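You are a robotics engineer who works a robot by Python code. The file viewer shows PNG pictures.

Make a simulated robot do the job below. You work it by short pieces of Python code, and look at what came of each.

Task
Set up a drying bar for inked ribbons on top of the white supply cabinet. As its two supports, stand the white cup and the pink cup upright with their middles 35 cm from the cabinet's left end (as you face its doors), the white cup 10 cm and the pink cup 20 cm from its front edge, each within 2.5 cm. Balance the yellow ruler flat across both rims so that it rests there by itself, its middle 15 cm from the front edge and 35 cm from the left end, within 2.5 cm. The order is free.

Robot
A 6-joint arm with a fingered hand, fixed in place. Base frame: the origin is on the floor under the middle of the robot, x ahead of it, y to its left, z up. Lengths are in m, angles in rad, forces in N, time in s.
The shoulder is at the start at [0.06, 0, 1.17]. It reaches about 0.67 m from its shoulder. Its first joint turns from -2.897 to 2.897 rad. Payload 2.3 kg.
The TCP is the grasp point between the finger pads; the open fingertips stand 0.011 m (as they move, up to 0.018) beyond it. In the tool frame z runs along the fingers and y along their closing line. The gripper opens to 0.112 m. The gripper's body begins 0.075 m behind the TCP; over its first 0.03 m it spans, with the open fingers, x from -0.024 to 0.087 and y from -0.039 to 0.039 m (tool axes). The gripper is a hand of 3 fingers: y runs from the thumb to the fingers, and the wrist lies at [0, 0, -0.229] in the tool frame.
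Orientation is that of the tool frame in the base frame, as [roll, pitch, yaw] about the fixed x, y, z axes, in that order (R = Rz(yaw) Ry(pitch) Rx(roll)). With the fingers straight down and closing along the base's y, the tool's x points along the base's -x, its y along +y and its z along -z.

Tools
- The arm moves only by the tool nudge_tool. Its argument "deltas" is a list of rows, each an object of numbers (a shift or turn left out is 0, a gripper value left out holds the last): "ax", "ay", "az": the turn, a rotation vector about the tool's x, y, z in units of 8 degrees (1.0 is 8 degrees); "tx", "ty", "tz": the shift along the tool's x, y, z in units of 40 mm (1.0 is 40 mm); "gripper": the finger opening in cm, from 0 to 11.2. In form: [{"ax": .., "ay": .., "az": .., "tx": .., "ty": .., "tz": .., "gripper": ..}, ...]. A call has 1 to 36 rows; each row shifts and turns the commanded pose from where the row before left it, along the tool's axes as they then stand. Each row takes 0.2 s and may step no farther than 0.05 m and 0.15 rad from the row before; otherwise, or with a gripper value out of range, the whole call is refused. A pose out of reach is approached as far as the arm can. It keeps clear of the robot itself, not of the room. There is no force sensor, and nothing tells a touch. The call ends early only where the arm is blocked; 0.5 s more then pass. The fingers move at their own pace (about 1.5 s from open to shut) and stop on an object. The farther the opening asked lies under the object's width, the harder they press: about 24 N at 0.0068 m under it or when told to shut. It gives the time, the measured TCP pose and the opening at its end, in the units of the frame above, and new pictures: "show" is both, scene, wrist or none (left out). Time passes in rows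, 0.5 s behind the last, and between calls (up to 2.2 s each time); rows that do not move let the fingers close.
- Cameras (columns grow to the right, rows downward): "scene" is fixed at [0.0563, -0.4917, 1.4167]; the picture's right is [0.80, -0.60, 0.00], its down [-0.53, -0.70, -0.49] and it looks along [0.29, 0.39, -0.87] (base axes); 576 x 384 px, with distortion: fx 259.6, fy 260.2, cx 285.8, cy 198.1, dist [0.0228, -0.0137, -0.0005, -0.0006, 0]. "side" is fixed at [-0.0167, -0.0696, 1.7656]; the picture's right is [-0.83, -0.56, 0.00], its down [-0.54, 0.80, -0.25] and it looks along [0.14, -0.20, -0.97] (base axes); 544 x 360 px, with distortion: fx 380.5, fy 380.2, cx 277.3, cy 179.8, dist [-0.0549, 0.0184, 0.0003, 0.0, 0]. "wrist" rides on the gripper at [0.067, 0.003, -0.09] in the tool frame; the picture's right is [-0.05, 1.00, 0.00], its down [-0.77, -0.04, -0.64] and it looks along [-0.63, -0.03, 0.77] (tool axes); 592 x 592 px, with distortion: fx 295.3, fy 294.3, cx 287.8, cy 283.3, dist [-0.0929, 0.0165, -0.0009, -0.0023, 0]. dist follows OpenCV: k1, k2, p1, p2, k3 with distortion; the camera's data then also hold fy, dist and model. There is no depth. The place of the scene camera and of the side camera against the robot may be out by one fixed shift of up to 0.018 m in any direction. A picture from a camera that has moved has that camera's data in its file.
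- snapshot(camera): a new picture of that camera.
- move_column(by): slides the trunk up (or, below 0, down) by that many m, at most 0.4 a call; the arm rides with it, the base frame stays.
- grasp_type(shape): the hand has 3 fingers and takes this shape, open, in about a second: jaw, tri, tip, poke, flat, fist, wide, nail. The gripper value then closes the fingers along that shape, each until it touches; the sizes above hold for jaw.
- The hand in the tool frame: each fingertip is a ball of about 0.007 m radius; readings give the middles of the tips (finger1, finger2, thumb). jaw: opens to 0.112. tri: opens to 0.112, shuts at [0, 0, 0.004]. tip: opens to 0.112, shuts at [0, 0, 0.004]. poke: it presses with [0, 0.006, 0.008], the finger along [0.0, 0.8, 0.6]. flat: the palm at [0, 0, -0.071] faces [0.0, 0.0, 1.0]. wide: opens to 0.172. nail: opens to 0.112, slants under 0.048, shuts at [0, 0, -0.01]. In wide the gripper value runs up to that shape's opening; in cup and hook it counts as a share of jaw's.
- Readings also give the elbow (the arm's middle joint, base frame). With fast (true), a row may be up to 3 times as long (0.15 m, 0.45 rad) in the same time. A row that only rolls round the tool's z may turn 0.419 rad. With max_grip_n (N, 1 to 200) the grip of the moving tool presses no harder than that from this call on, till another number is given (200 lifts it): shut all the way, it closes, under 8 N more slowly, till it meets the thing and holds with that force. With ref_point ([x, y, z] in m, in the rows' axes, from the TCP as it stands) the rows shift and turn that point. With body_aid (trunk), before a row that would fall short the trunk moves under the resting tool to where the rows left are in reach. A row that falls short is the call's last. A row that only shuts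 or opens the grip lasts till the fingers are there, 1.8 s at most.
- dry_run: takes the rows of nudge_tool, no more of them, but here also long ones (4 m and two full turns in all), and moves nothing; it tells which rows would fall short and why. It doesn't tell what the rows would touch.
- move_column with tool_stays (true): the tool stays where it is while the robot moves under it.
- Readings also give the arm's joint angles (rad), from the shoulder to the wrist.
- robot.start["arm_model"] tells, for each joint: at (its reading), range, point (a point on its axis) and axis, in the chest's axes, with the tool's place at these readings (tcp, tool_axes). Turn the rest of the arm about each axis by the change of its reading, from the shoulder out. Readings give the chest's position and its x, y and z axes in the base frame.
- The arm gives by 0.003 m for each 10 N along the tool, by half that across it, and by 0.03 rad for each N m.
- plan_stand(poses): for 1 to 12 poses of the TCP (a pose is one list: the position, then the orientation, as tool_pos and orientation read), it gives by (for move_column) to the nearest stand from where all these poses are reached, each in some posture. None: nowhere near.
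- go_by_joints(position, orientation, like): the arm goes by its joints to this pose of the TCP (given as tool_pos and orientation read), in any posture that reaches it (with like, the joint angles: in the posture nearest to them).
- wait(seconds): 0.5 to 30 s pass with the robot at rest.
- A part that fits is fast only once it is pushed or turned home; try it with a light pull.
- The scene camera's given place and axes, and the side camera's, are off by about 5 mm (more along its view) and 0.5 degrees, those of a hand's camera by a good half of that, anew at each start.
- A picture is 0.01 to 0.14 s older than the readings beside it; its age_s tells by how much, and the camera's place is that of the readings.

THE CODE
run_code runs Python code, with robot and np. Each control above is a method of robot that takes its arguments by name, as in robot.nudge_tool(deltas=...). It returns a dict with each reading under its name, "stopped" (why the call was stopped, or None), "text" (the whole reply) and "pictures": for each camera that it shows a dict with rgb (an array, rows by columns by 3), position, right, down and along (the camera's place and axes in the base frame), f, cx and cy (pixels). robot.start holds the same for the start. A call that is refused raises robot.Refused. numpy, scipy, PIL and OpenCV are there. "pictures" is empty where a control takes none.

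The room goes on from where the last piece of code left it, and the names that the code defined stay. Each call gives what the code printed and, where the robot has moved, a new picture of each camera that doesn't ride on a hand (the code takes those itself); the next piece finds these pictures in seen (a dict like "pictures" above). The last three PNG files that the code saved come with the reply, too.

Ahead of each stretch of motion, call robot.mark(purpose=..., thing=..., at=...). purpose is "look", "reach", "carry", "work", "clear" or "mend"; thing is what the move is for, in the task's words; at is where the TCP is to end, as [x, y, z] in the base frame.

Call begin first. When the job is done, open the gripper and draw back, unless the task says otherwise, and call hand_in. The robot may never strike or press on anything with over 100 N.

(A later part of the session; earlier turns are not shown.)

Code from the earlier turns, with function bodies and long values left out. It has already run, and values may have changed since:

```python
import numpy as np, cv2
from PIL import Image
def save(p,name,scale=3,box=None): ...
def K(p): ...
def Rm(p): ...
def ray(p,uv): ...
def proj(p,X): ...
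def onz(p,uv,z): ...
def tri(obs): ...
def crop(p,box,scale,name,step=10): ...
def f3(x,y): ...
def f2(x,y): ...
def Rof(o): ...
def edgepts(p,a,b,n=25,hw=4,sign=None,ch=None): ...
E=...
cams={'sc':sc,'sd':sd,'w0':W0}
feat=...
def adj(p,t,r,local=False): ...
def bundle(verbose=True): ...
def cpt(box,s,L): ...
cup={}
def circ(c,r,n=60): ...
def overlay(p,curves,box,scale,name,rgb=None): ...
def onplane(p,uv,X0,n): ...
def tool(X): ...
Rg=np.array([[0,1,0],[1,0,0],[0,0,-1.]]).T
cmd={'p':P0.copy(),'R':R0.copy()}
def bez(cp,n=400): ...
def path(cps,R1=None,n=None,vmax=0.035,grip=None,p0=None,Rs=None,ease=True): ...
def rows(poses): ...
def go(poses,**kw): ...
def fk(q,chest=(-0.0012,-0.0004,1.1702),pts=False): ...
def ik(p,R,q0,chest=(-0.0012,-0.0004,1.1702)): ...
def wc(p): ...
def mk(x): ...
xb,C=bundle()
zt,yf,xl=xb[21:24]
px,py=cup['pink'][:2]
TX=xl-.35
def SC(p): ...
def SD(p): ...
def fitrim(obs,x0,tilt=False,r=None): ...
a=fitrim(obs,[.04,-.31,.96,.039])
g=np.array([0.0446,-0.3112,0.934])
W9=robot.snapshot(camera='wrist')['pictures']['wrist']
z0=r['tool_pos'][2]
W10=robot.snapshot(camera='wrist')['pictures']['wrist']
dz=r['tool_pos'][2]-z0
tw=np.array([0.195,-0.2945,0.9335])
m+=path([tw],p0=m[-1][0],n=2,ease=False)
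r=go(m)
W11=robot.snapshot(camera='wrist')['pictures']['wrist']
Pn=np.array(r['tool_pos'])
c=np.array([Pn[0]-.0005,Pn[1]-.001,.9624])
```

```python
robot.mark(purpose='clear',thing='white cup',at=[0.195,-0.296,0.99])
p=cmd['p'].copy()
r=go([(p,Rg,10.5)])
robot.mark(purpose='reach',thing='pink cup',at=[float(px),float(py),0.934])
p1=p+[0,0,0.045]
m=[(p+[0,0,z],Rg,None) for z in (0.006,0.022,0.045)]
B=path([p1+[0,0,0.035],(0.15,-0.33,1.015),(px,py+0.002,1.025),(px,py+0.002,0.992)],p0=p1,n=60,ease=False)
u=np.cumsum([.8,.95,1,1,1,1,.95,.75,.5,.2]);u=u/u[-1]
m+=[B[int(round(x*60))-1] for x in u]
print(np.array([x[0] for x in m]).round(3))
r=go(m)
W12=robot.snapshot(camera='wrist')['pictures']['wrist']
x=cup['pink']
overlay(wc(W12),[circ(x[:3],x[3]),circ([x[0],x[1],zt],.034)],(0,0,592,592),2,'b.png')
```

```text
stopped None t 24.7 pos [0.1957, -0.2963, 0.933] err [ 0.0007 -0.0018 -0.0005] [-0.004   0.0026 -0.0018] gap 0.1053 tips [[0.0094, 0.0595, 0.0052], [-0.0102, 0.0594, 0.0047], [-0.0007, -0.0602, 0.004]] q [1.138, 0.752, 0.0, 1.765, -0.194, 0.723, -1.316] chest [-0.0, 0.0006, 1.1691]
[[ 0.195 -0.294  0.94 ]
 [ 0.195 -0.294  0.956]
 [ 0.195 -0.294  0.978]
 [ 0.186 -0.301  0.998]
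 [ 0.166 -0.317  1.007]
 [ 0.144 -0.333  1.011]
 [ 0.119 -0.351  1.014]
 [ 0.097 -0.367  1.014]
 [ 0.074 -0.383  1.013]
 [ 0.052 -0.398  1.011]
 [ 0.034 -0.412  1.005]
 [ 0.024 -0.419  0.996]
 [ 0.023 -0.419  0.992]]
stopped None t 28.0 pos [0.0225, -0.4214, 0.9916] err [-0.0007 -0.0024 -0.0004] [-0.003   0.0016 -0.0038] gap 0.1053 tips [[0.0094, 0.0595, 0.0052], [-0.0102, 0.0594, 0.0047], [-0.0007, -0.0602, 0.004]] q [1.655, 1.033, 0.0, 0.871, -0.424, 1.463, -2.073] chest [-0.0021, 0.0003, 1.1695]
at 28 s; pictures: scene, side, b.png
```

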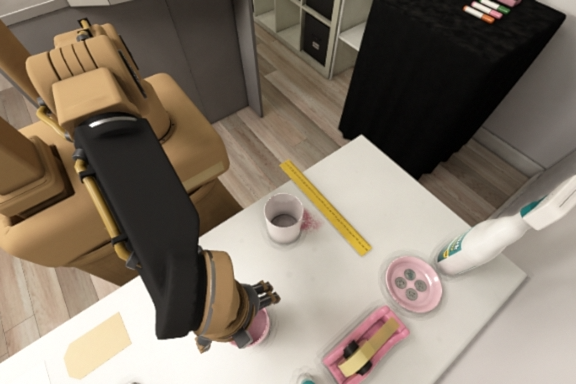

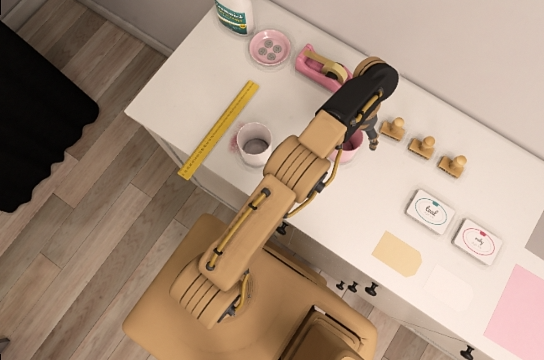

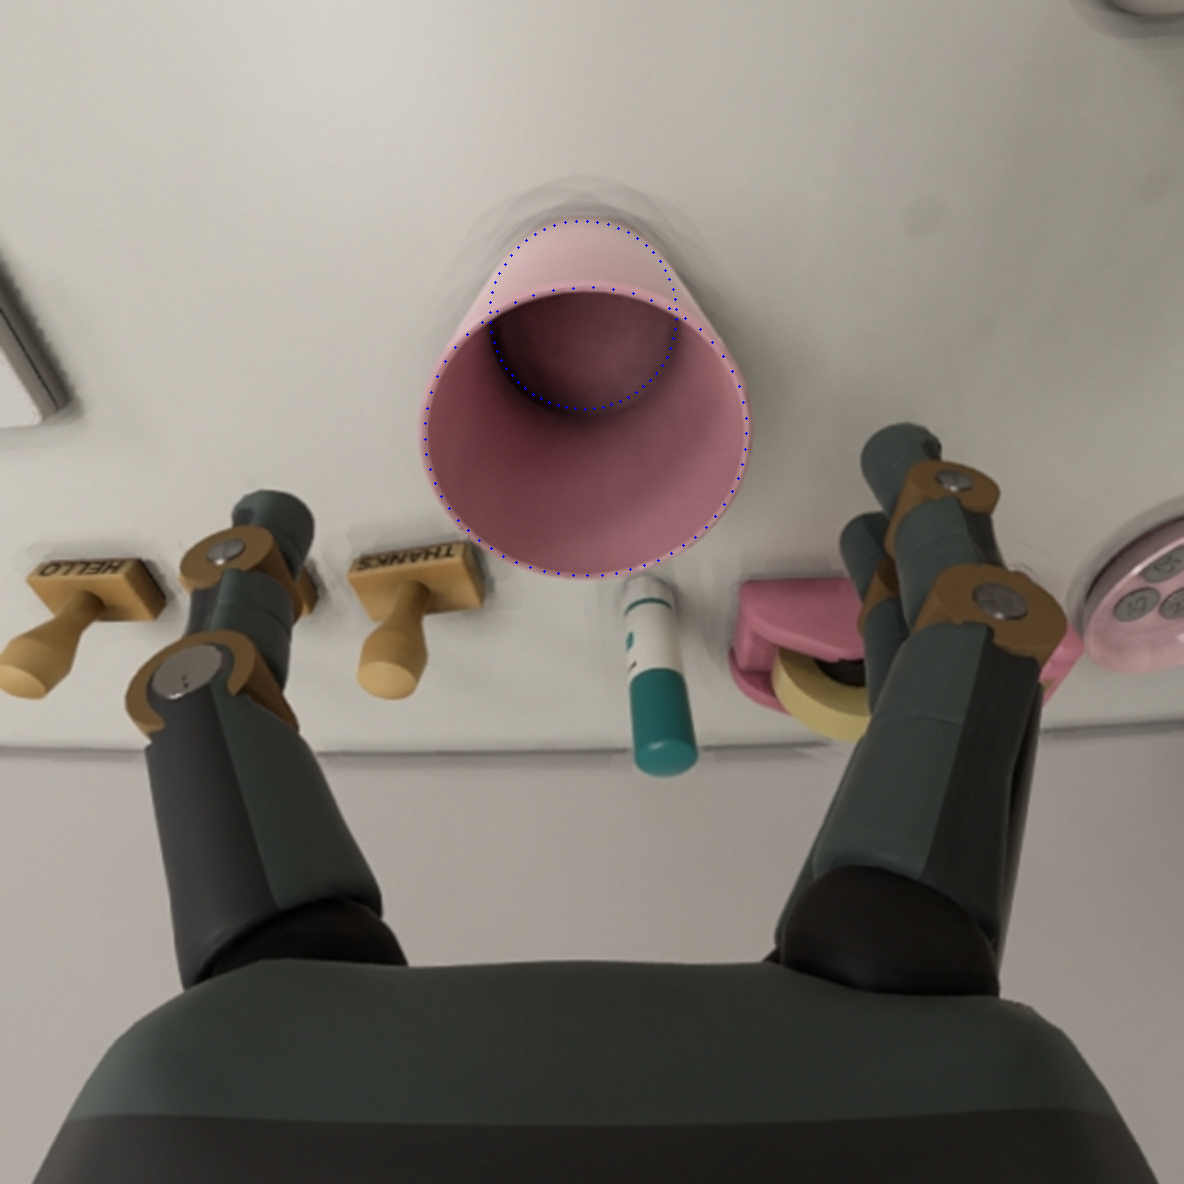

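```python
g=np.array([px+0.0002,py+0.0028,0.934])
m=path([(g[0],g[1],0.975),g],n=5)
m+=[(g,Rg,6.4)]*3
r=go(m,max_grip_n=7.5)
W13=robot.snapshot(camera='wrist')['pictures']['wrist']
overlay(wc(W13),[circ(x[:3],x[3]),circ([x[0],x[1],zt],.034)],(40,80,560,460),2,'b.png')
```

```text
stopped None t 31.5 pos [0.024, -0.4201, 0.9336] err [ 0.0006 -0.0019 -0.0004] [-0.003   0.0026 -0.0008] gap 0.0657 tips [[0.0103, 0.0371, 0.0041], [-0.0102, 0.0387, 0.0042], [0.0004, -0.0451, 0.003]] q [1.653, 1.143, 0.0, 0.927, -0.351, 1.257, -1.997] chest [-0.0021, 0.0002, 1.1695]
at 31 s; pictures: scene, side, b.png
```

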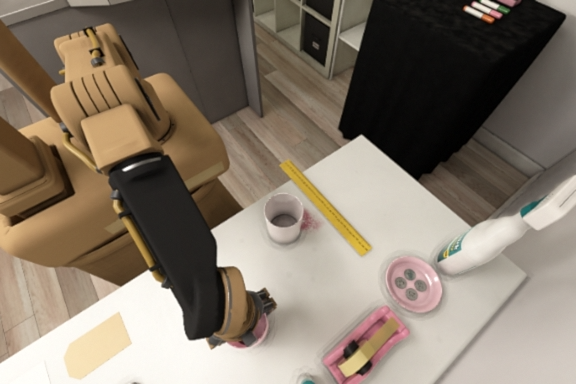

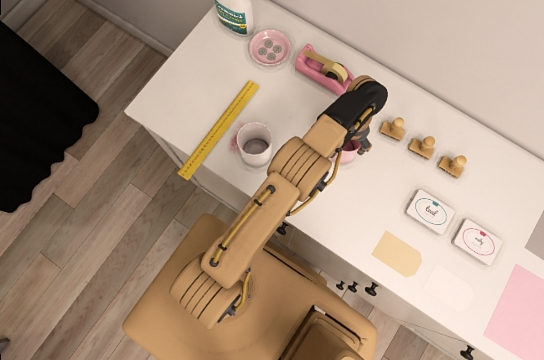

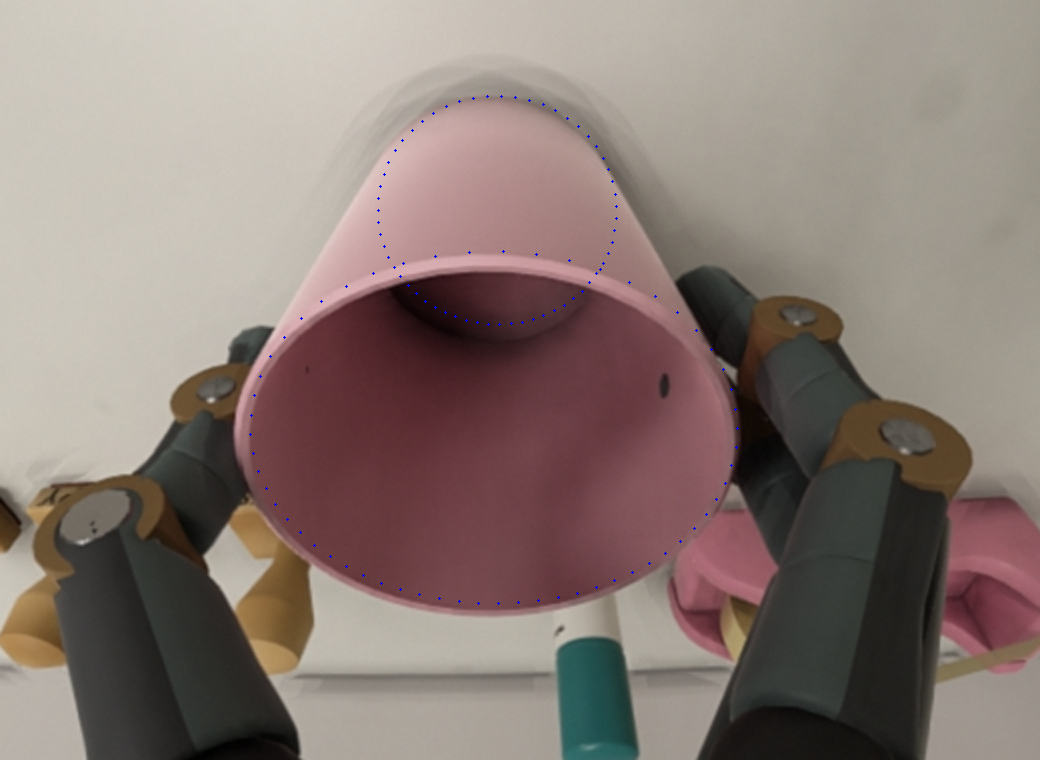

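```python
robot.mark(purpose='carry',thing='pink cup',at=[0.197,-0.398,0.934])
r=go(path([cmd['p']+[0,0,0.016]],n=3))
W14=robot.snapshot(camera='wrist')['pictures']['wrist']
def rimrow(W):
    g=W['rgb'][190:235,275:295].astype(float).mean((1,2)); return 190+np.argmin(np.gradient(g))
print(rimrow(W13),rimrow(W14))
if abs(rimrow(W13)-rimrow(W14))<=3:
    tp=np.array([0.1965,-0.3955,0.933])
    m=path([cmd['p']+[0,0,0.02],(0.15,-0.415,0.98),(tp[0],tp[1]-0.004,0.975),(tp[0],tp[1],0.940)],vmax=0.028)
    m+=path([tp],p0=m[-1][0],n=2,ease=False)
    print('least distance to white cup',min(np.linalg.norm(q[0][:2]-[.195,-.297]) for q in m))
    r=go(m)
W15=robot.snapshot(camera='wrist')['pictures']['wrist']
Pn=np.array(r['tool_pos'])
c=np.array([Pn[0]-.002,Pn[1]-.002,.9618])
overlay(wc(W15),[circ(c,.037),circ([c[0],c[1],zt],.034),circ([.195,-.297,.9624],.0387)],(0,0,592,592),2,'b.png')
```

```text
stopped None t 32.5 pos [0.0245, -0.4196, 0.9502] err [ 0.0011 -0.0014  0.0002] [-0.003   0.0026 -0.0008] gap 0.0656 tips [[0.0096, 0.0373, 0.0044], [-0.0102, 0.0386, 0.0055], [-0.0003, -0.0442, 0.0027]] q [1.651, 1.103, 0.0, 0.93, -0.367, 1.3, -2.011] chest [-0.002, 0.0002, 1.1695]
216 215
least distance to white cup 0.0985114206577085
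stopped None t 35.2 pos [0.1977, -0.3966, 0.9337] err [ 0.0012 -0.0011  0.0007] [-0.003   0.0006 -0.0038] gap 0.0655 tips [[0.0096, 0.0373, 0.0044], [-0.0102, 0.0386, 0.0055], [-0.0003, -0.0442, 0.0027]] q [1.234, 1.134, 0.0, 0.946, -0.349, 1.244, -1.573] chest [-0.0004, -0.0005, 1.1692]
at 35 s; pictures: scene, side, b.png
```

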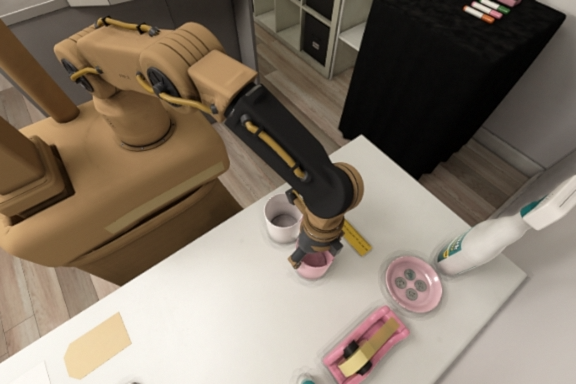

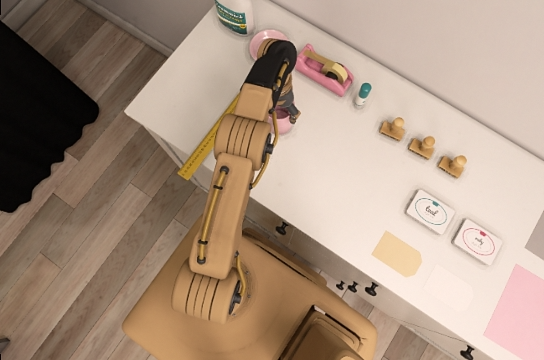

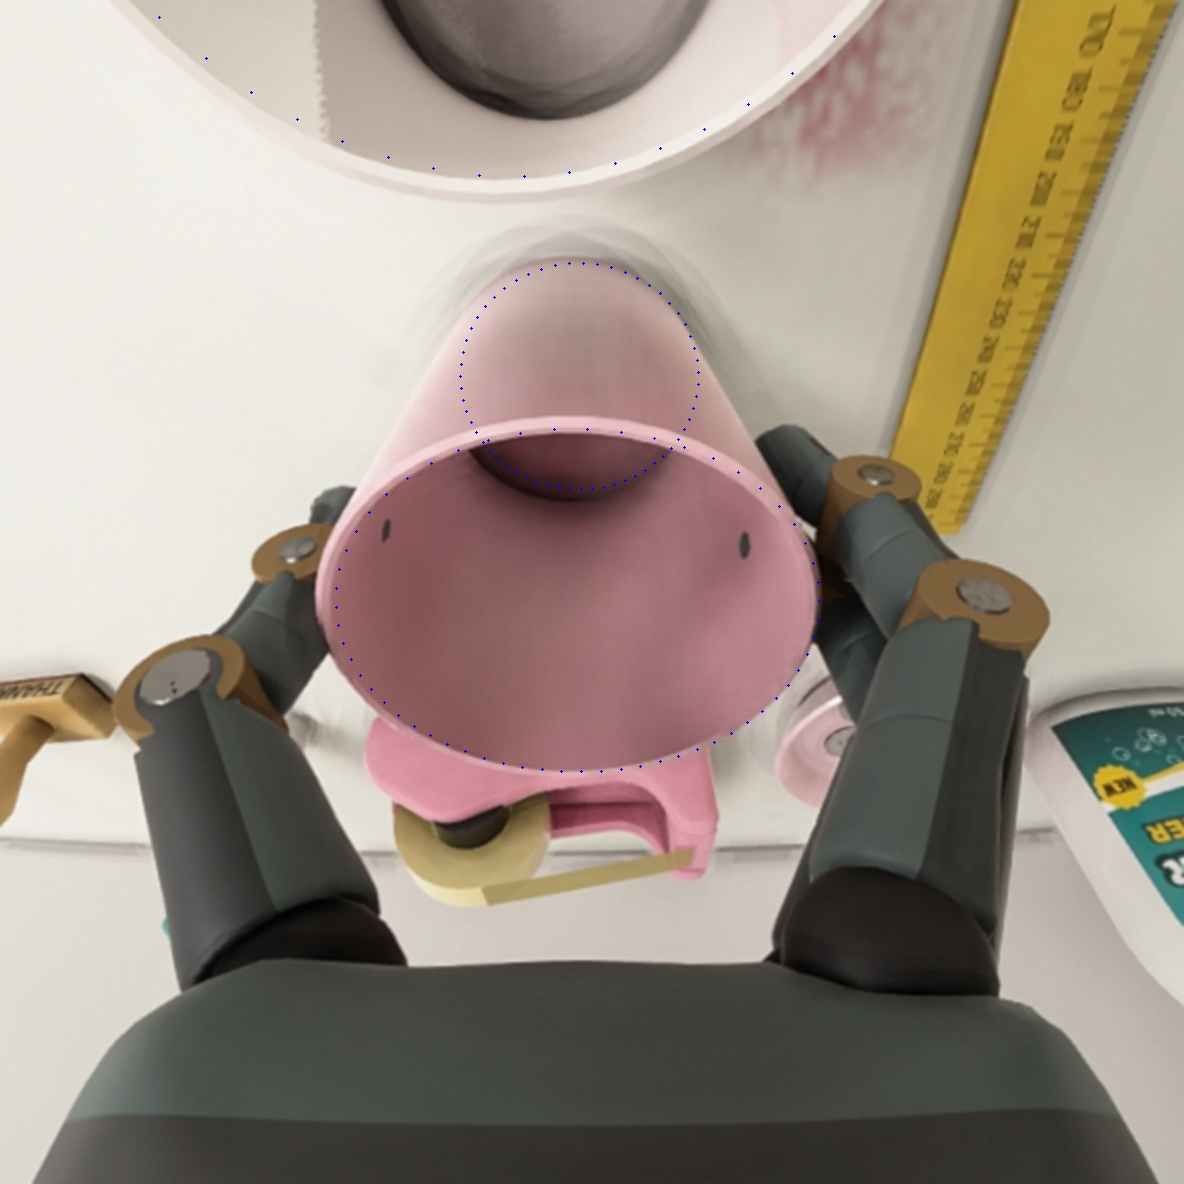

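```python
robot.mark(purpose='clear',thing='pink cup',at=[0.197,-0.397,0.98])
p=cmd['p'].copy()
r=go([(p,Rg,10.2)])
robot.mark(purpose='reach',thing='yellow ruler',at=[0.307,-0.299,0.865])
p1=p+[0,0,0.045]
m=[(p+[0,0,z],Rg,None) for z in (0.006,0.022,0.045)]
B=path([p1+[0,0,0.03],(0.27,-0.36,1.005),(0.3065,-0.297,1.005),(0.3065,-0.297,0.985)],p0=p1,n=60,ease=False)
u=np.cumsum([.8,1,1,1,1,.85,.55,.2]);u=u/u[-1]
m+=[B[int(round(x*60))-1] for x in u]
print(np.array([x[0] for x in m]).round(3))
r=go(m)
r=robot.grasp_type(shape='nail'); print(r['text'])
W16=robot.snapshot(camera='wrist')['pictures']['wrist']
names=list(feat); FX={n:xb[25+3*i:28+3*i] for i,n in enumerate(names)}
def seg(a,b,n=40): return np.linspace(a,b,n)
RC=[FX['rn-'],FX['rn+'],FX['rf+'],FX['rf-']]
rul=[seg(RC[i],RC[(i+1)%4],40 if i%2 else 6) for i in range(4)]
overlay(wc(W16),rul+[circ([.194,-.398,.9618],.037),circ([.195,-.297,.9624],.0387),seg([xl,yf,zt],[xl,-.6,zt]),seg([xl,yf,zt],[0,yf,zt])],(0,0,592,592),2,'b.png')
```

```text
stopped None t 36.8 pos [0.1978, -0.3967, 0.9336] err [ 0.0013 -0.0012  0.0006] [-0.003   0.0006 -0.0018] gap 0.1016 tips [[0.0102, 0.0567, 0.005], [-0.0095, 0.0562, 0.0054], [-0.0001, -0.0594, 0.0026]] q [1.234, 1.134, 0.0, 0.946, -0.349, 1.243, -1.573] chest [-0.0004, -0.0006, 1.1692]
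[[ 0.196 -0.396  0.939]
 [ 0.196 -0.396  0.955]
 [ 0.196 -0.396  0.978]
 [ 0.208 -0.389  0.994]
 [ 0.228 -0.376  1.   ]
 [ 0.247 -0.361  1.002]
 [ 0.268 -0.343  1.003]
 [ 0.285 -0.325  1.001]
 [ 0.299 -0.308  0.996]
 [ 0.305 -0.299  0.99 ]
 [ 0.306 -0.297  0.985]]
stopped None t 39.4 pos [0.3054, -0.2981, 0.9833] err [-0.0011 -0.0011 -0.0017] [-0.004  -0.0004 -0.0038] gap 0.1015 tips [[0.0102, 0.0567, 0.005], [-0.0095, 0.0562, 0.0054], [-0.0001, -0.0594, 0.0026]] q [0.876, 0.848, 0.0, 1.274, -0.333, 1.196, -1.199] chest [0.0, -0.0002, 1.1692]
clock: 40.3
tool_pos: [0.3057, -0.2983, 0.9832]
orientation: [-3.14, 0.005, 1.569]
finger_gap: 0.1118
shape: nail
fingertips: [[0.0102, 0.0636, 0.0054], [-0.0105, 0.0623, 0.005], [-0.0002, -0.0632, 0.0028]]
joint angles: [0.876, 0.85, 0.0, 1.271, -0.333, 1.197, -1.201]
elbow: [0.1857, -0.1481, 1.2969]
trunk travel left (down, up): [-0.525, 0.065]
chest position: [0.0, -0.0001, 1.1692]
chest axes: [[1.0, 0.0, 0.0005], [0.0, 1.0, -0.0001], [-0.0005, 0.0001, 1.0]]
at 40 s; pictures: scene, side, b.png
```

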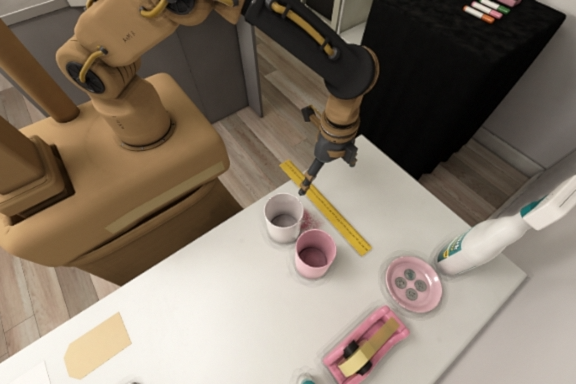

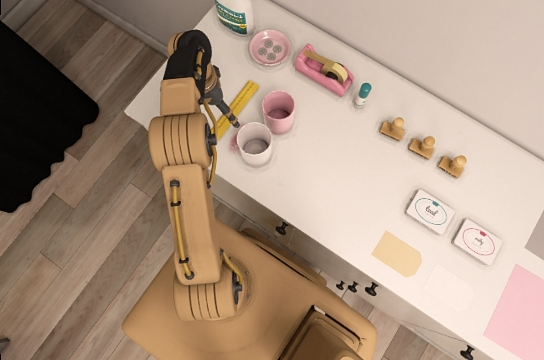

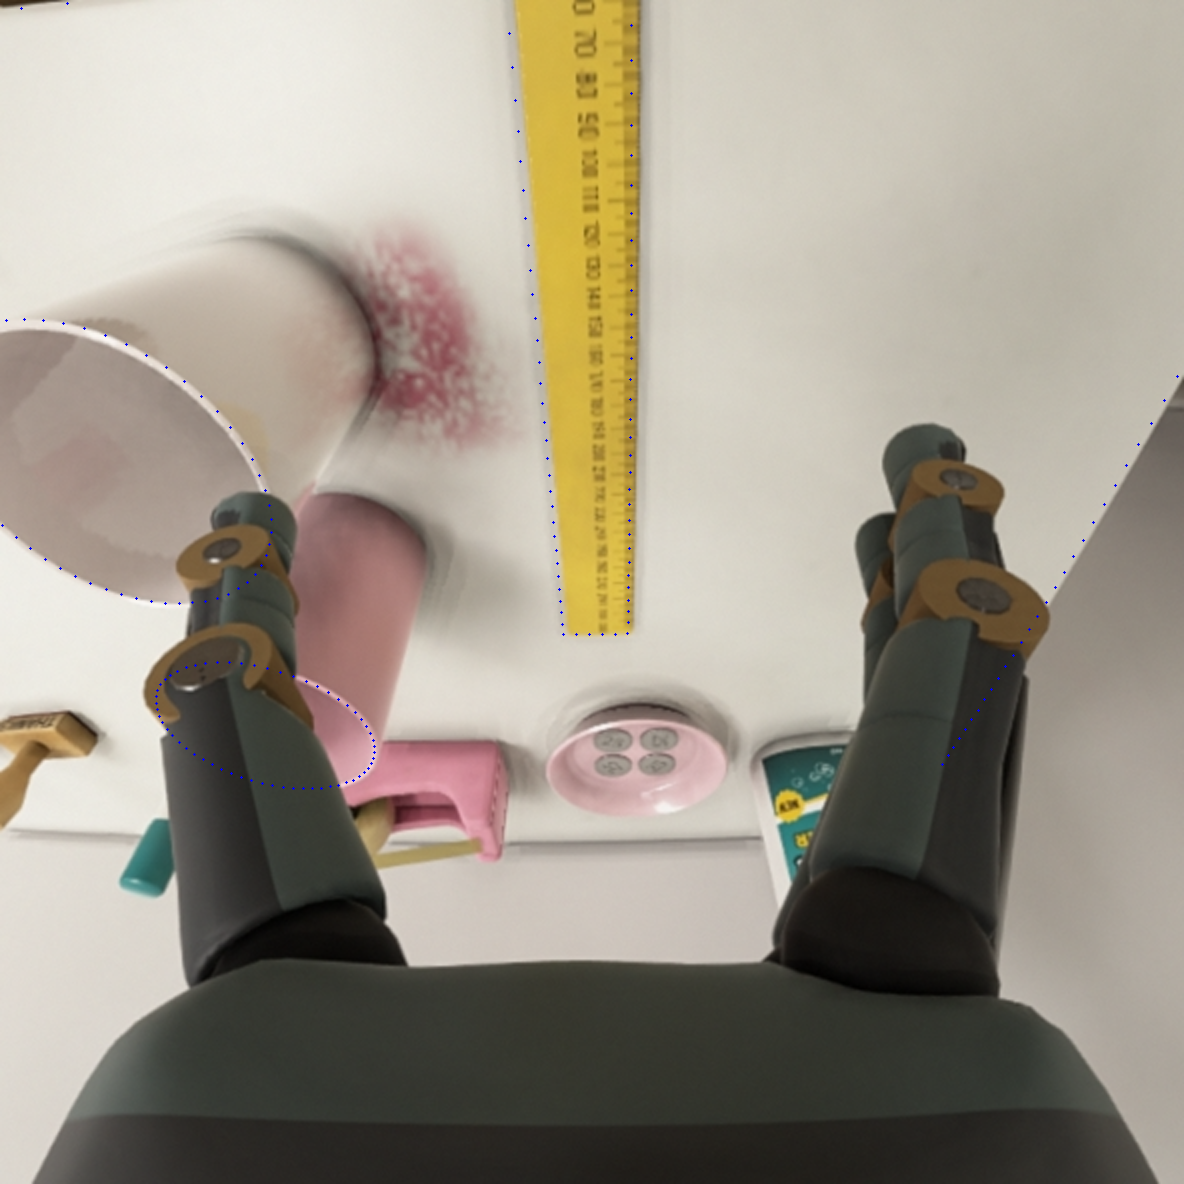

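```python
cams['w11']=W11;cams['w15']=W15;cams['w16']=W16
crop(W16,(240,0,340,330),4,'a1.png',20);crop(W11,(430,0,592,330),4,'a2.png',20);crop(W15,(430,0,592,330),4,'a3.png',20)
c=Image.new('RGB',(400+648*2,1320))
for n,x_ in (('a1.png',0),('a2.png',400),('a3.png',1048)): c.paste(Image.open(n),(x_,0))
import os
for n in ('a1.png','a2.png','a3.png'): os.remove(n)
c.save('a.png')
```

```text
at 40 s; pictures: a.png
```

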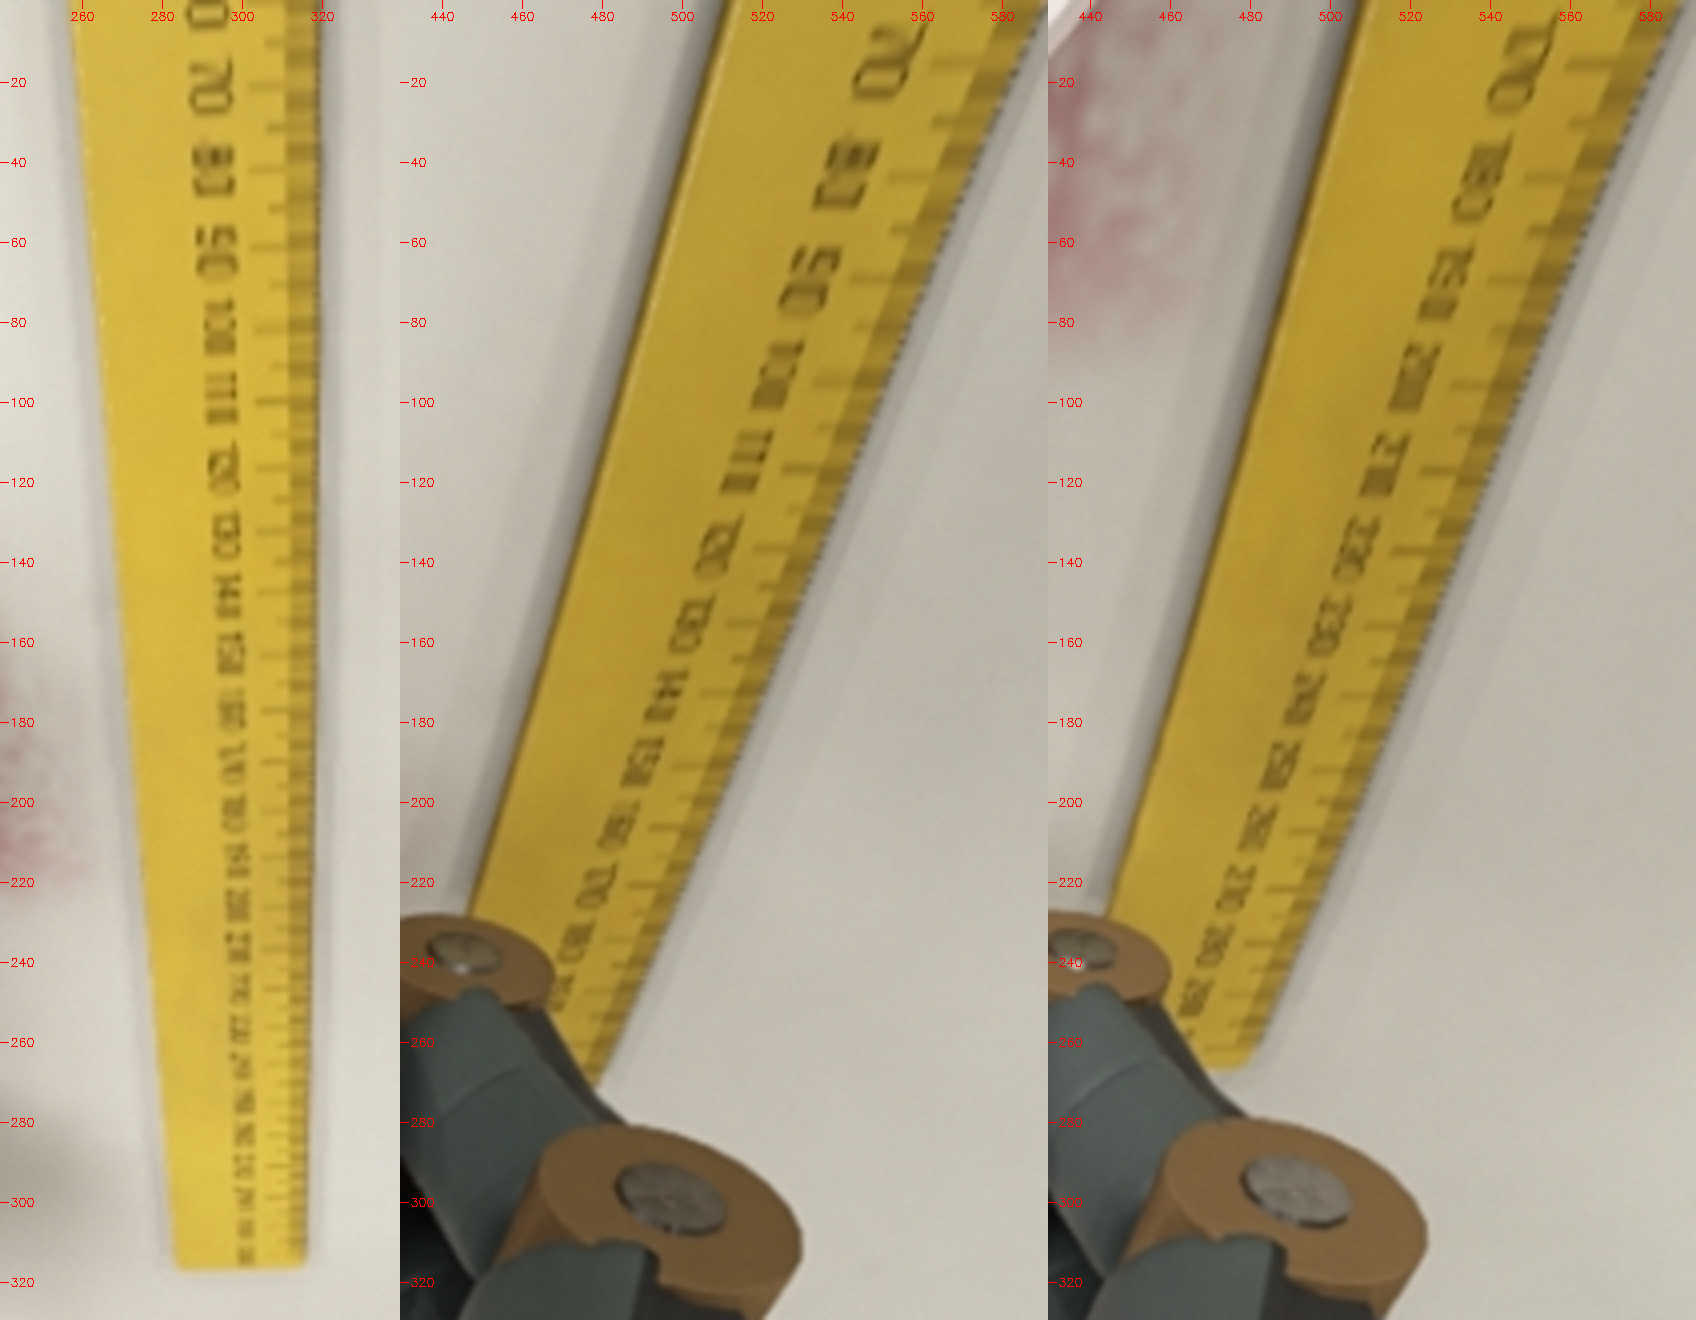

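```python
def q16(x,y): return (x/4-.5+240,y/4-.5)
def q11(x,y): return ((x-400)/4-.5+430,y/4-.5)
def q15(x,y): return ((x-1048)/4-.5+430,y/4-.5)
feat['m80']=('r',{'w16':q16(213,170),'w11':q11(845,176)})
feat['m90']=('r',{'w16':q16(216,251),'w11':q11(809,281)})
feat['m120']=('r',{'w16':q16(224,468),'w11':q11(718,548)})
feat['m150']=('r',{'w16':q16(231,655),'w11':q11(643,761)})
feat['m170']=('r',{'w16':q16(234,763),'w11':q11(598,887),'w15':q15(1521,66)})
feat['m200']=('r',{'w16':q16(238,906),'w15':q15(1413,377)})
feat['m230']=('r',{'w16':q16(241,1022),'w15':q15(1331,624)})
feat['rf-'][1]['w16']=q16(176,1271); feat['rf+'][1]['w16']=q16(306,1268); feat['rf+'][1]['w15']=q15(1247,1069); feat['rf-'][1]['w11']=f2(810,710)
for n,uv in {'c1':(659,740),'c2':(656,764),'c3':(613,765),'c4':(612,740)}.items(): feat[n][1]['w16']=f2(*uv)
E['left'].append(('w16',edgepts(W16,(588,193),(532,290),8)))
xb,C=bundle(); zt,yf,xl=xb[21:24]
w16=C['w16']
ztop=np.mean([xb[27+3*i] for i,n in enumerate(feat) if n[0]=='m']); print('ruler top',ztop)
L=edgepts(W16,(258,5),(283,310),14,hw=3,ch=(0.5,0.5,-1)); Rr=edgepts(W16,(319.5,5),(316,310),14,hw=3,ch=(0.5,0.5,-1))
for P in (L,Rr):
    Q=np.array([onz(w16,uv,ztop) for uv in P]); k=np.polyfit(Q[:,1]+.3,Q[:,0],1); print(k.round(4))
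```

```text
cost 20.723289551929295 295
[[ 0.001   0.0002  0.0093]
 [ 0.     -0.0029 -0.0017]
 [ 0.0005 -0.0043 -0.0003]
 [ 0.0016 -0.0004  0.0034]
 [ 0.0025  0.0083  0.0045]
 [-0.0006  0.0012  0.0027]
 [-0.0043 -0.0071 -0.0011]]
zt,yf,xl,th [ 0.8619 -0.1998  0.5465 -0.0042] [0.0016 0.0011 0.001  0.0023]
rn- [ 0.2917 -0.1456  0.8649] {'sc': [-0.0, -0.1], 'sd': [-0.0, -0.1], 'w0': [0.0, -0.1]}
rn+ [ 0.3255 -0.1454  0.8649] {'sc': [0.0, 0.0], 'sd': [-0.0, -0.0], 'w0': [0.1, -0.1]}
rf- [ 0.291  -0.4556  0.8641] {'sc': [0.1, -0.3], 'sd': [-0.1, 0.0], 'w0': [-0.4, 0.0], 'w1': [0.8, -0.2], 'w16': [0.1, -0.2], 'w11': [-1.0, 0.6]}
rf+ [ 0.3242 -0.4556  0.8648] {'sc': [0.4, -0.1], 'sd': [-0.5, 0.2], 'w0': [-0.1, 0.1], 'w1': [0.9, -0.6], 'w16': [-0.2, 0.0], 'w15': [-0.9, 0.4]}
corner [ 0.5465 -0.2     0.8619] {'sc': [-0.0, 0.5], 'w0': [0.4, 0.4]}
stain [ 0.2383 -0.3069  0.8619] {'sc': [-0.0, 0.3], 'sd': [0.7, -0.1], 'w0': [-0.2, 0.0], 'w1': [0.8, -0.4]}
smudge [ 0.2184 -0.3806  0.8619] {'sc': [0.0, 0.0], 'sd': [-0.1, 0.3], 'w0': [-0.3, 0.2]}
tA [-0.1759 -0.2415  0.8619] {'sc': [0.0, 0.0], 'sd': [0.0, 0.3], 'w1': [0.2, 0.0]}
tB [-0.1761 -0.3113  0.8619] {'sc': [-0.2, -0.1], 'sd': [-0.1, 0.2], 'w1': [0.2, 0.3]}
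tC [-0.2706 -0.3116  0.8619] {'sc': [0.3, -0.0], 'sd': [0.4, 0.3]}
tD [-0.2859 -0.2946  0.8619] {'sc': [0.1, 0.2], 'sd': [-0.2, 0.2]}
tE [-0.2862 -0.2581  0.8619] {'sc': [0.1, 0.2], 'sd': [-0.1, 0.2]}
tF [-0.2705 -0.241   0.8619] {'sc': [-0.2, 0.1], 'sd': [-0.3, -0.1]}
c1 [ 0.341  -0.5439  0.871 ] {'sc': [0.1, -0.0], 'sd': [-0.0, 0.1], 'w16': [-0.1, -0.0]}
c2 [ 0.3408 -0.5721  0.8706] {'sc': [-0.0, 0.0], 'sd': [0.0, 0.1], 'w16': [0.2, 0.1]}
c3 [ 0.313  -0.5722  0.8703] {'sc': [-0.0, 0.1], 'sd': [-0.1, 0.0], 'w16': [-0.0, 0.1]}
c4 [ 0.3128 -0.5439  0.8703] {'sc': [-0.0, 0.1], 'sd': [-0.0, 0.2], 'w16': [0.1, 0.1]}
m80 [ 0.3105 -0.2293  0.8653] {'w16': [0.3, -0.8], 'w11': [-0.3, 0.4]}
m90 [ 0.3105 -0.2393  0.8653] {'w16': [0.3, -0.8], 'w11': [-0.3, 0.4]}
m120 [ 0.3105 -0.2693  0.8653] {'w16': [0.4, -0.5], 'w11': [-0.3, 0.3]}
m150 [ 0.3105 -0.299   0.8652] {'w16': [0.4, -1.1], 'w11': [-0.4, 0.6]}
m170 [ 0.3103 -0.3197  0.8648] {'w16': [0.3, -0.3], 'w11': [-1.3, 0.4], 'w15': [0.4, -0.1]}
m200 [ 0.3098 -0.3494  0.865 ] {'w16': [-0.1, -0.5], 'w15': [0.1, 0.2]}
m230 [ 0.3099 -0.3789  0.8649] {'w16': [0.3, 0.8], 'w15': [-0.2, -0.4]}
sc [-0.1 -0.8]
sc [0.2 0.3]
sc [0.  0.4]
sd [-1.6  1.4]
ruler top 0.8651130842765876
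[0.0049 0.2916]
[0.006  0.3248]
at 40 s; pictures: none, as the robot has not moved
```

```python
robot.mark(purpose='reach',thing='yellow ruler',at=[0.308,-0.300,0.865])
g=np.array([0.3085,-0.2985,0.888])
m=path([(0.312,-0.298,0.97),(0.311,-0.2985,0.92),g],n=8,grip=4.4)
print(np.array([x[0] for x in m]).round(3))
r=go(m,max_grip_n=15)
W17=robot.snapshot(camera='wrist')['pictures']['wrist']
RC=[np.array(v) for v in [(0.2924,-0.1455,.865),(0.3257,-0.1455,.865),(0.3239,-0.4556,.865),(0.2908,-0.4556,.865)]]
rul=[seg(RC[i],RC[(i+1)%4],63 if i%2 else 6) for i in range(4)]
overlay(wc(W17),rul,(0,0,592,592),2,'b.png')
```

```text
[[ 0.308 -0.297  0.98 ]
 [ 0.31  -0.298  0.968]
 [ 0.31  -0.298  0.952]
 [ 0.311 -0.298  0.937]
 [ 0.31  -0.298  0.921]
 [ 0.31  -0.298  0.906]
 [ 0.309 -0.298  0.893]
 [ 0.308 -0.298  0.888]]
stopped None t 42.3 pos [0.3094, -0.2991, 0.8884] err [ 0.0009 -0.0006  0.0004] [-0.005   0.0016 -0.0018] gap 0.0458 tips [[0.0102, 0.0278, -0.009], [-0.0095, 0.0278, -0.0105], [-0.0001, -0.0308, -0.0094]] q [0.873, 1.117, 0.0, 1.232, -0.25, 0.923, -1.11] chest [0.0001, -0.0002, 1.1692]
at 42 s; pictures: scene, side, b.png
```

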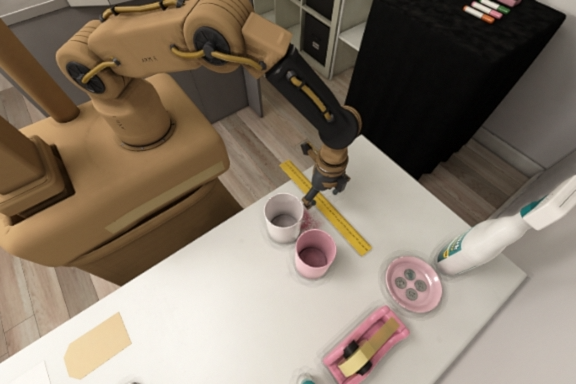

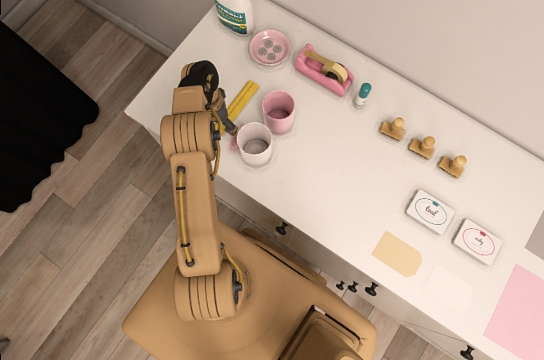

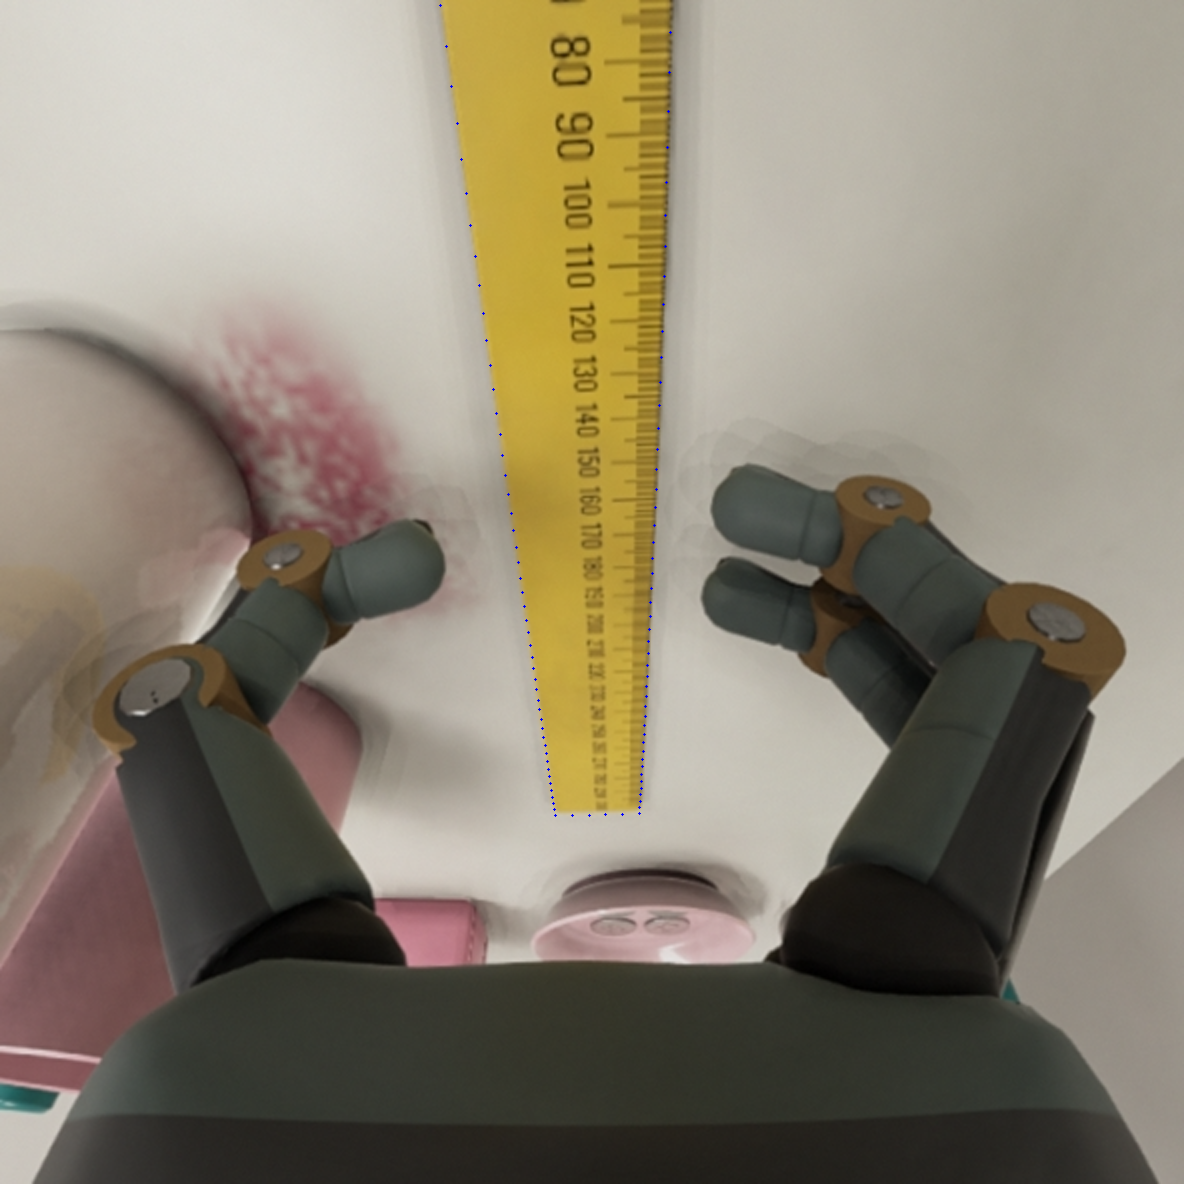

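```python
g=np.array([0.3087,-0.2990,0.8595])
m=[(np.array([g[0],g[1],z]),Rg,None) for z in (0.880,0.871,0.865,0.8615,0.8595)]
r=go(m)
W18=robot.snapshot(camera='wrist')['pictures']['wrist']
overlay(wc(W18),rul,(100,160,500,400),3,'b.png')
```

```text
stopped None t 43.5 pos [0.309, -0.2995, 0.8581] err [ 0.0003 -0.0005 -0.0014] [-0.003   0.0016 -0.0048] gap 0.0431 tips [[0.0098, 0.0293, -0.01], [-0.0094, 0.0293, -0.0107], [0.0002, -0.0289, -0.011]] q [0.874, 1.21, 0.0, 1.187, -0.234, 0.866, -1.094] chest [0.0001, -0.0002, 1.1692]
at 44 s; pictures: scene, side, b.png
```

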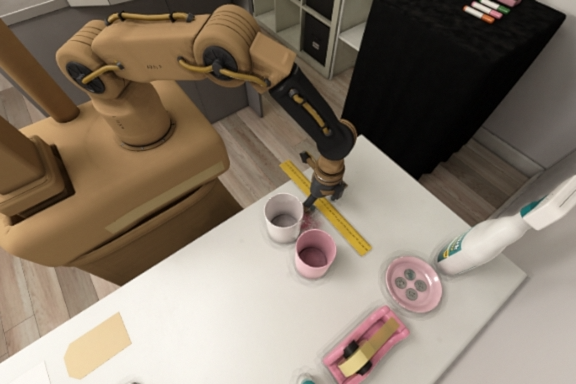

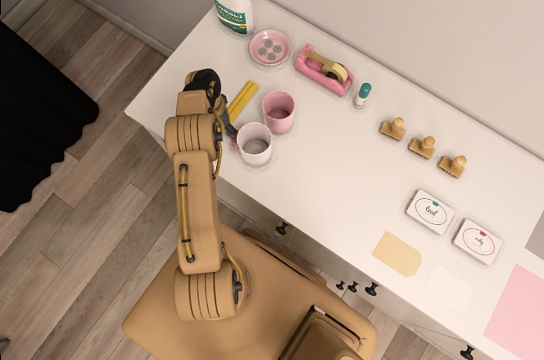

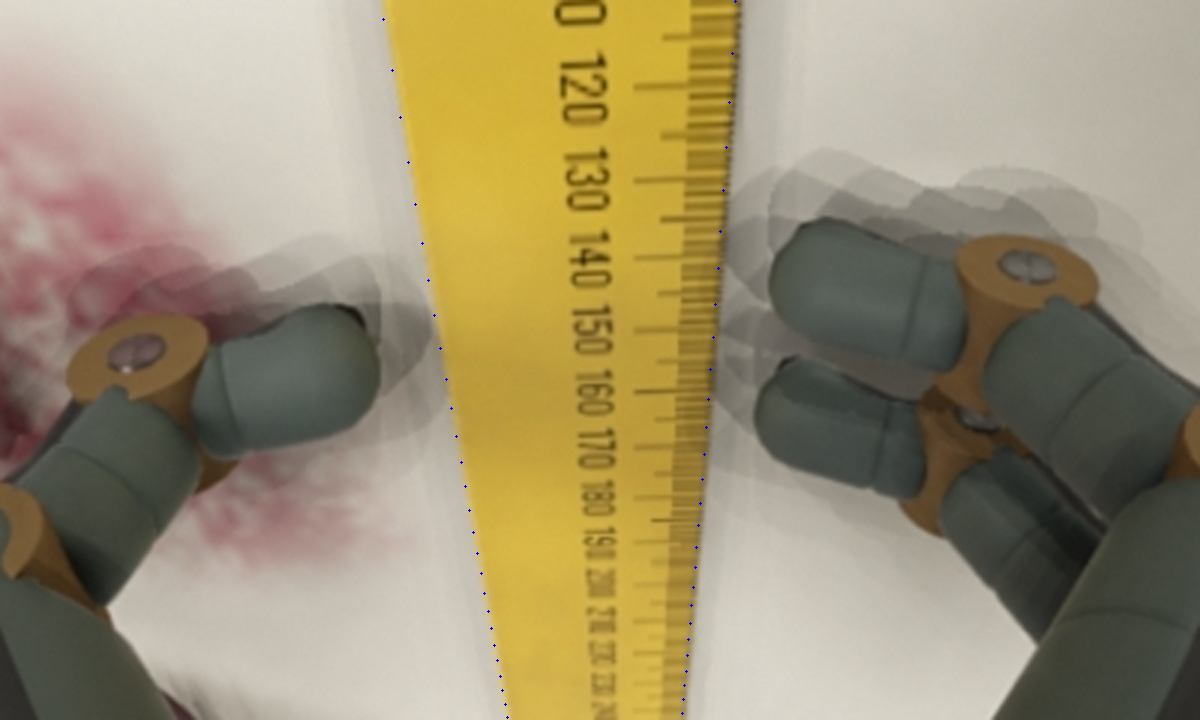

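```python
r=go([(cmd['p']+[0,0,-0.0025],Rg,None)])
W19=robot.snapshot(camera='wrist')['pictures']['wrist']
overlay(wc(W19),rul,(100,160,500,400),3,'b.png')
def shift(A,B,box):
    a=cv2.cvtColor(A['rgb'],cv2.COLOR_RGB2GRAY)[box[1]:box[3],box[0]:box[2]].astype(np.float32);b=cv2.cvtColor(B['rgb'],cv2.COLOR_RGB2GRAY)[box[1]:box[3],box[0]:box[2]].astype(np.float32)
    M=np.eye(2,3,dtype=np.float32); cv2.findTransformECC(a,b,M,cv2.MOTION_TRANSLATION); return M[:,2].round(2)
for n,bx in {'thumb cap':(130,268,160,290),'f1 cap':(428,238,458,260),'ruler 80':(265,15,320,75),'ruler150':(280,230,325,300)}.items(): print(n,shift(W18,W19,bx))
```

```text
stopped None t 44.9 pos [0.3087, -0.2996, 0.8565] err [ 0.     -0.0006 -0.0005] [-0.004  -0.0006 -0.0008] gap 0.0438 tips [[0.0098, 0.0293, -0.01], [-0.0094, 0.0293, -0.0107], [0.0002, -0.0289, -0.011]] q [0.878, 1.216, 0.0, 1.185, -0.23, 0.859, -1.098] chest [0.0005, 0.0004, 1.1687]
thumb cap [ 0.02 -0.09]
f1 cap [2.43 0.09]
ruler 80 [ 2.64 -1.16]
ruler150 [1.76 3.38]
at 45 s; pictures: scene, side, b.png
```

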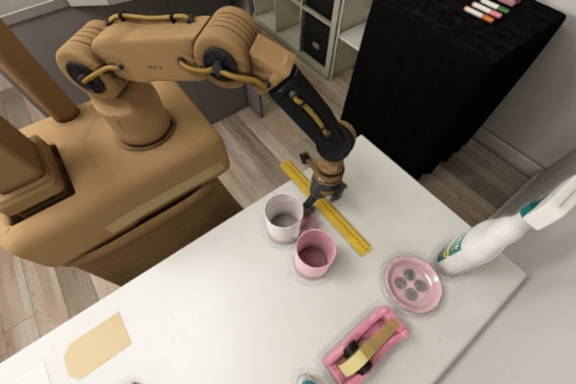

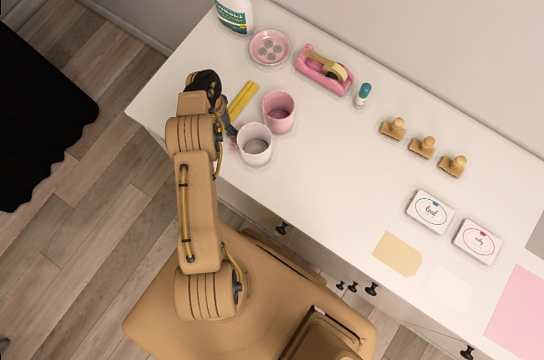

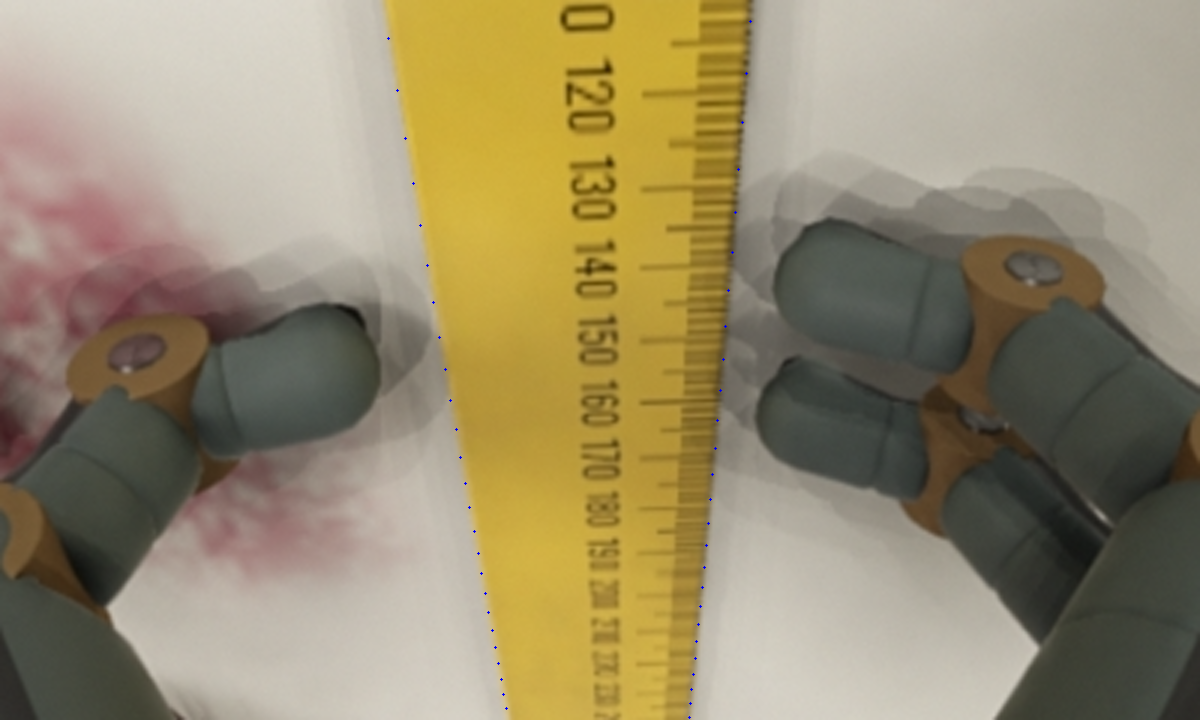

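```python
g=cmd['p']+[0,0,-0.0012]
r=go([(g,Rg,None),(g,Rg,0.0)],max_grip_n=5)
W20=robot.snapshot(camera='wrist')['pictures']['wrist']
overlay(wc(W20),rul,(100,160,500,400),3,'b.png')
overlay(wc(W20),rul,(0,0,592,592),2,'a.png')
```

```text
stopped None t 46.0 pos [0.3086, -0.2996, 0.8562] err [-0.0001 -0.0006  0.0004] [-0.002   0.0006 -0.0028] gap 0.0318 tips [[0.0102, 0.0212, -0.0103], [-0.0102, 0.0208, -0.0103], [0.0002, -0.0248, -0.0105]] q [0.876, 1.218, 0.0, 1.183, -0.23, 0.859, -1.096] chest [0.0002, 0.0005, 1.1687]
at 46 s; pictures: scene, side, b.png, a.png
```

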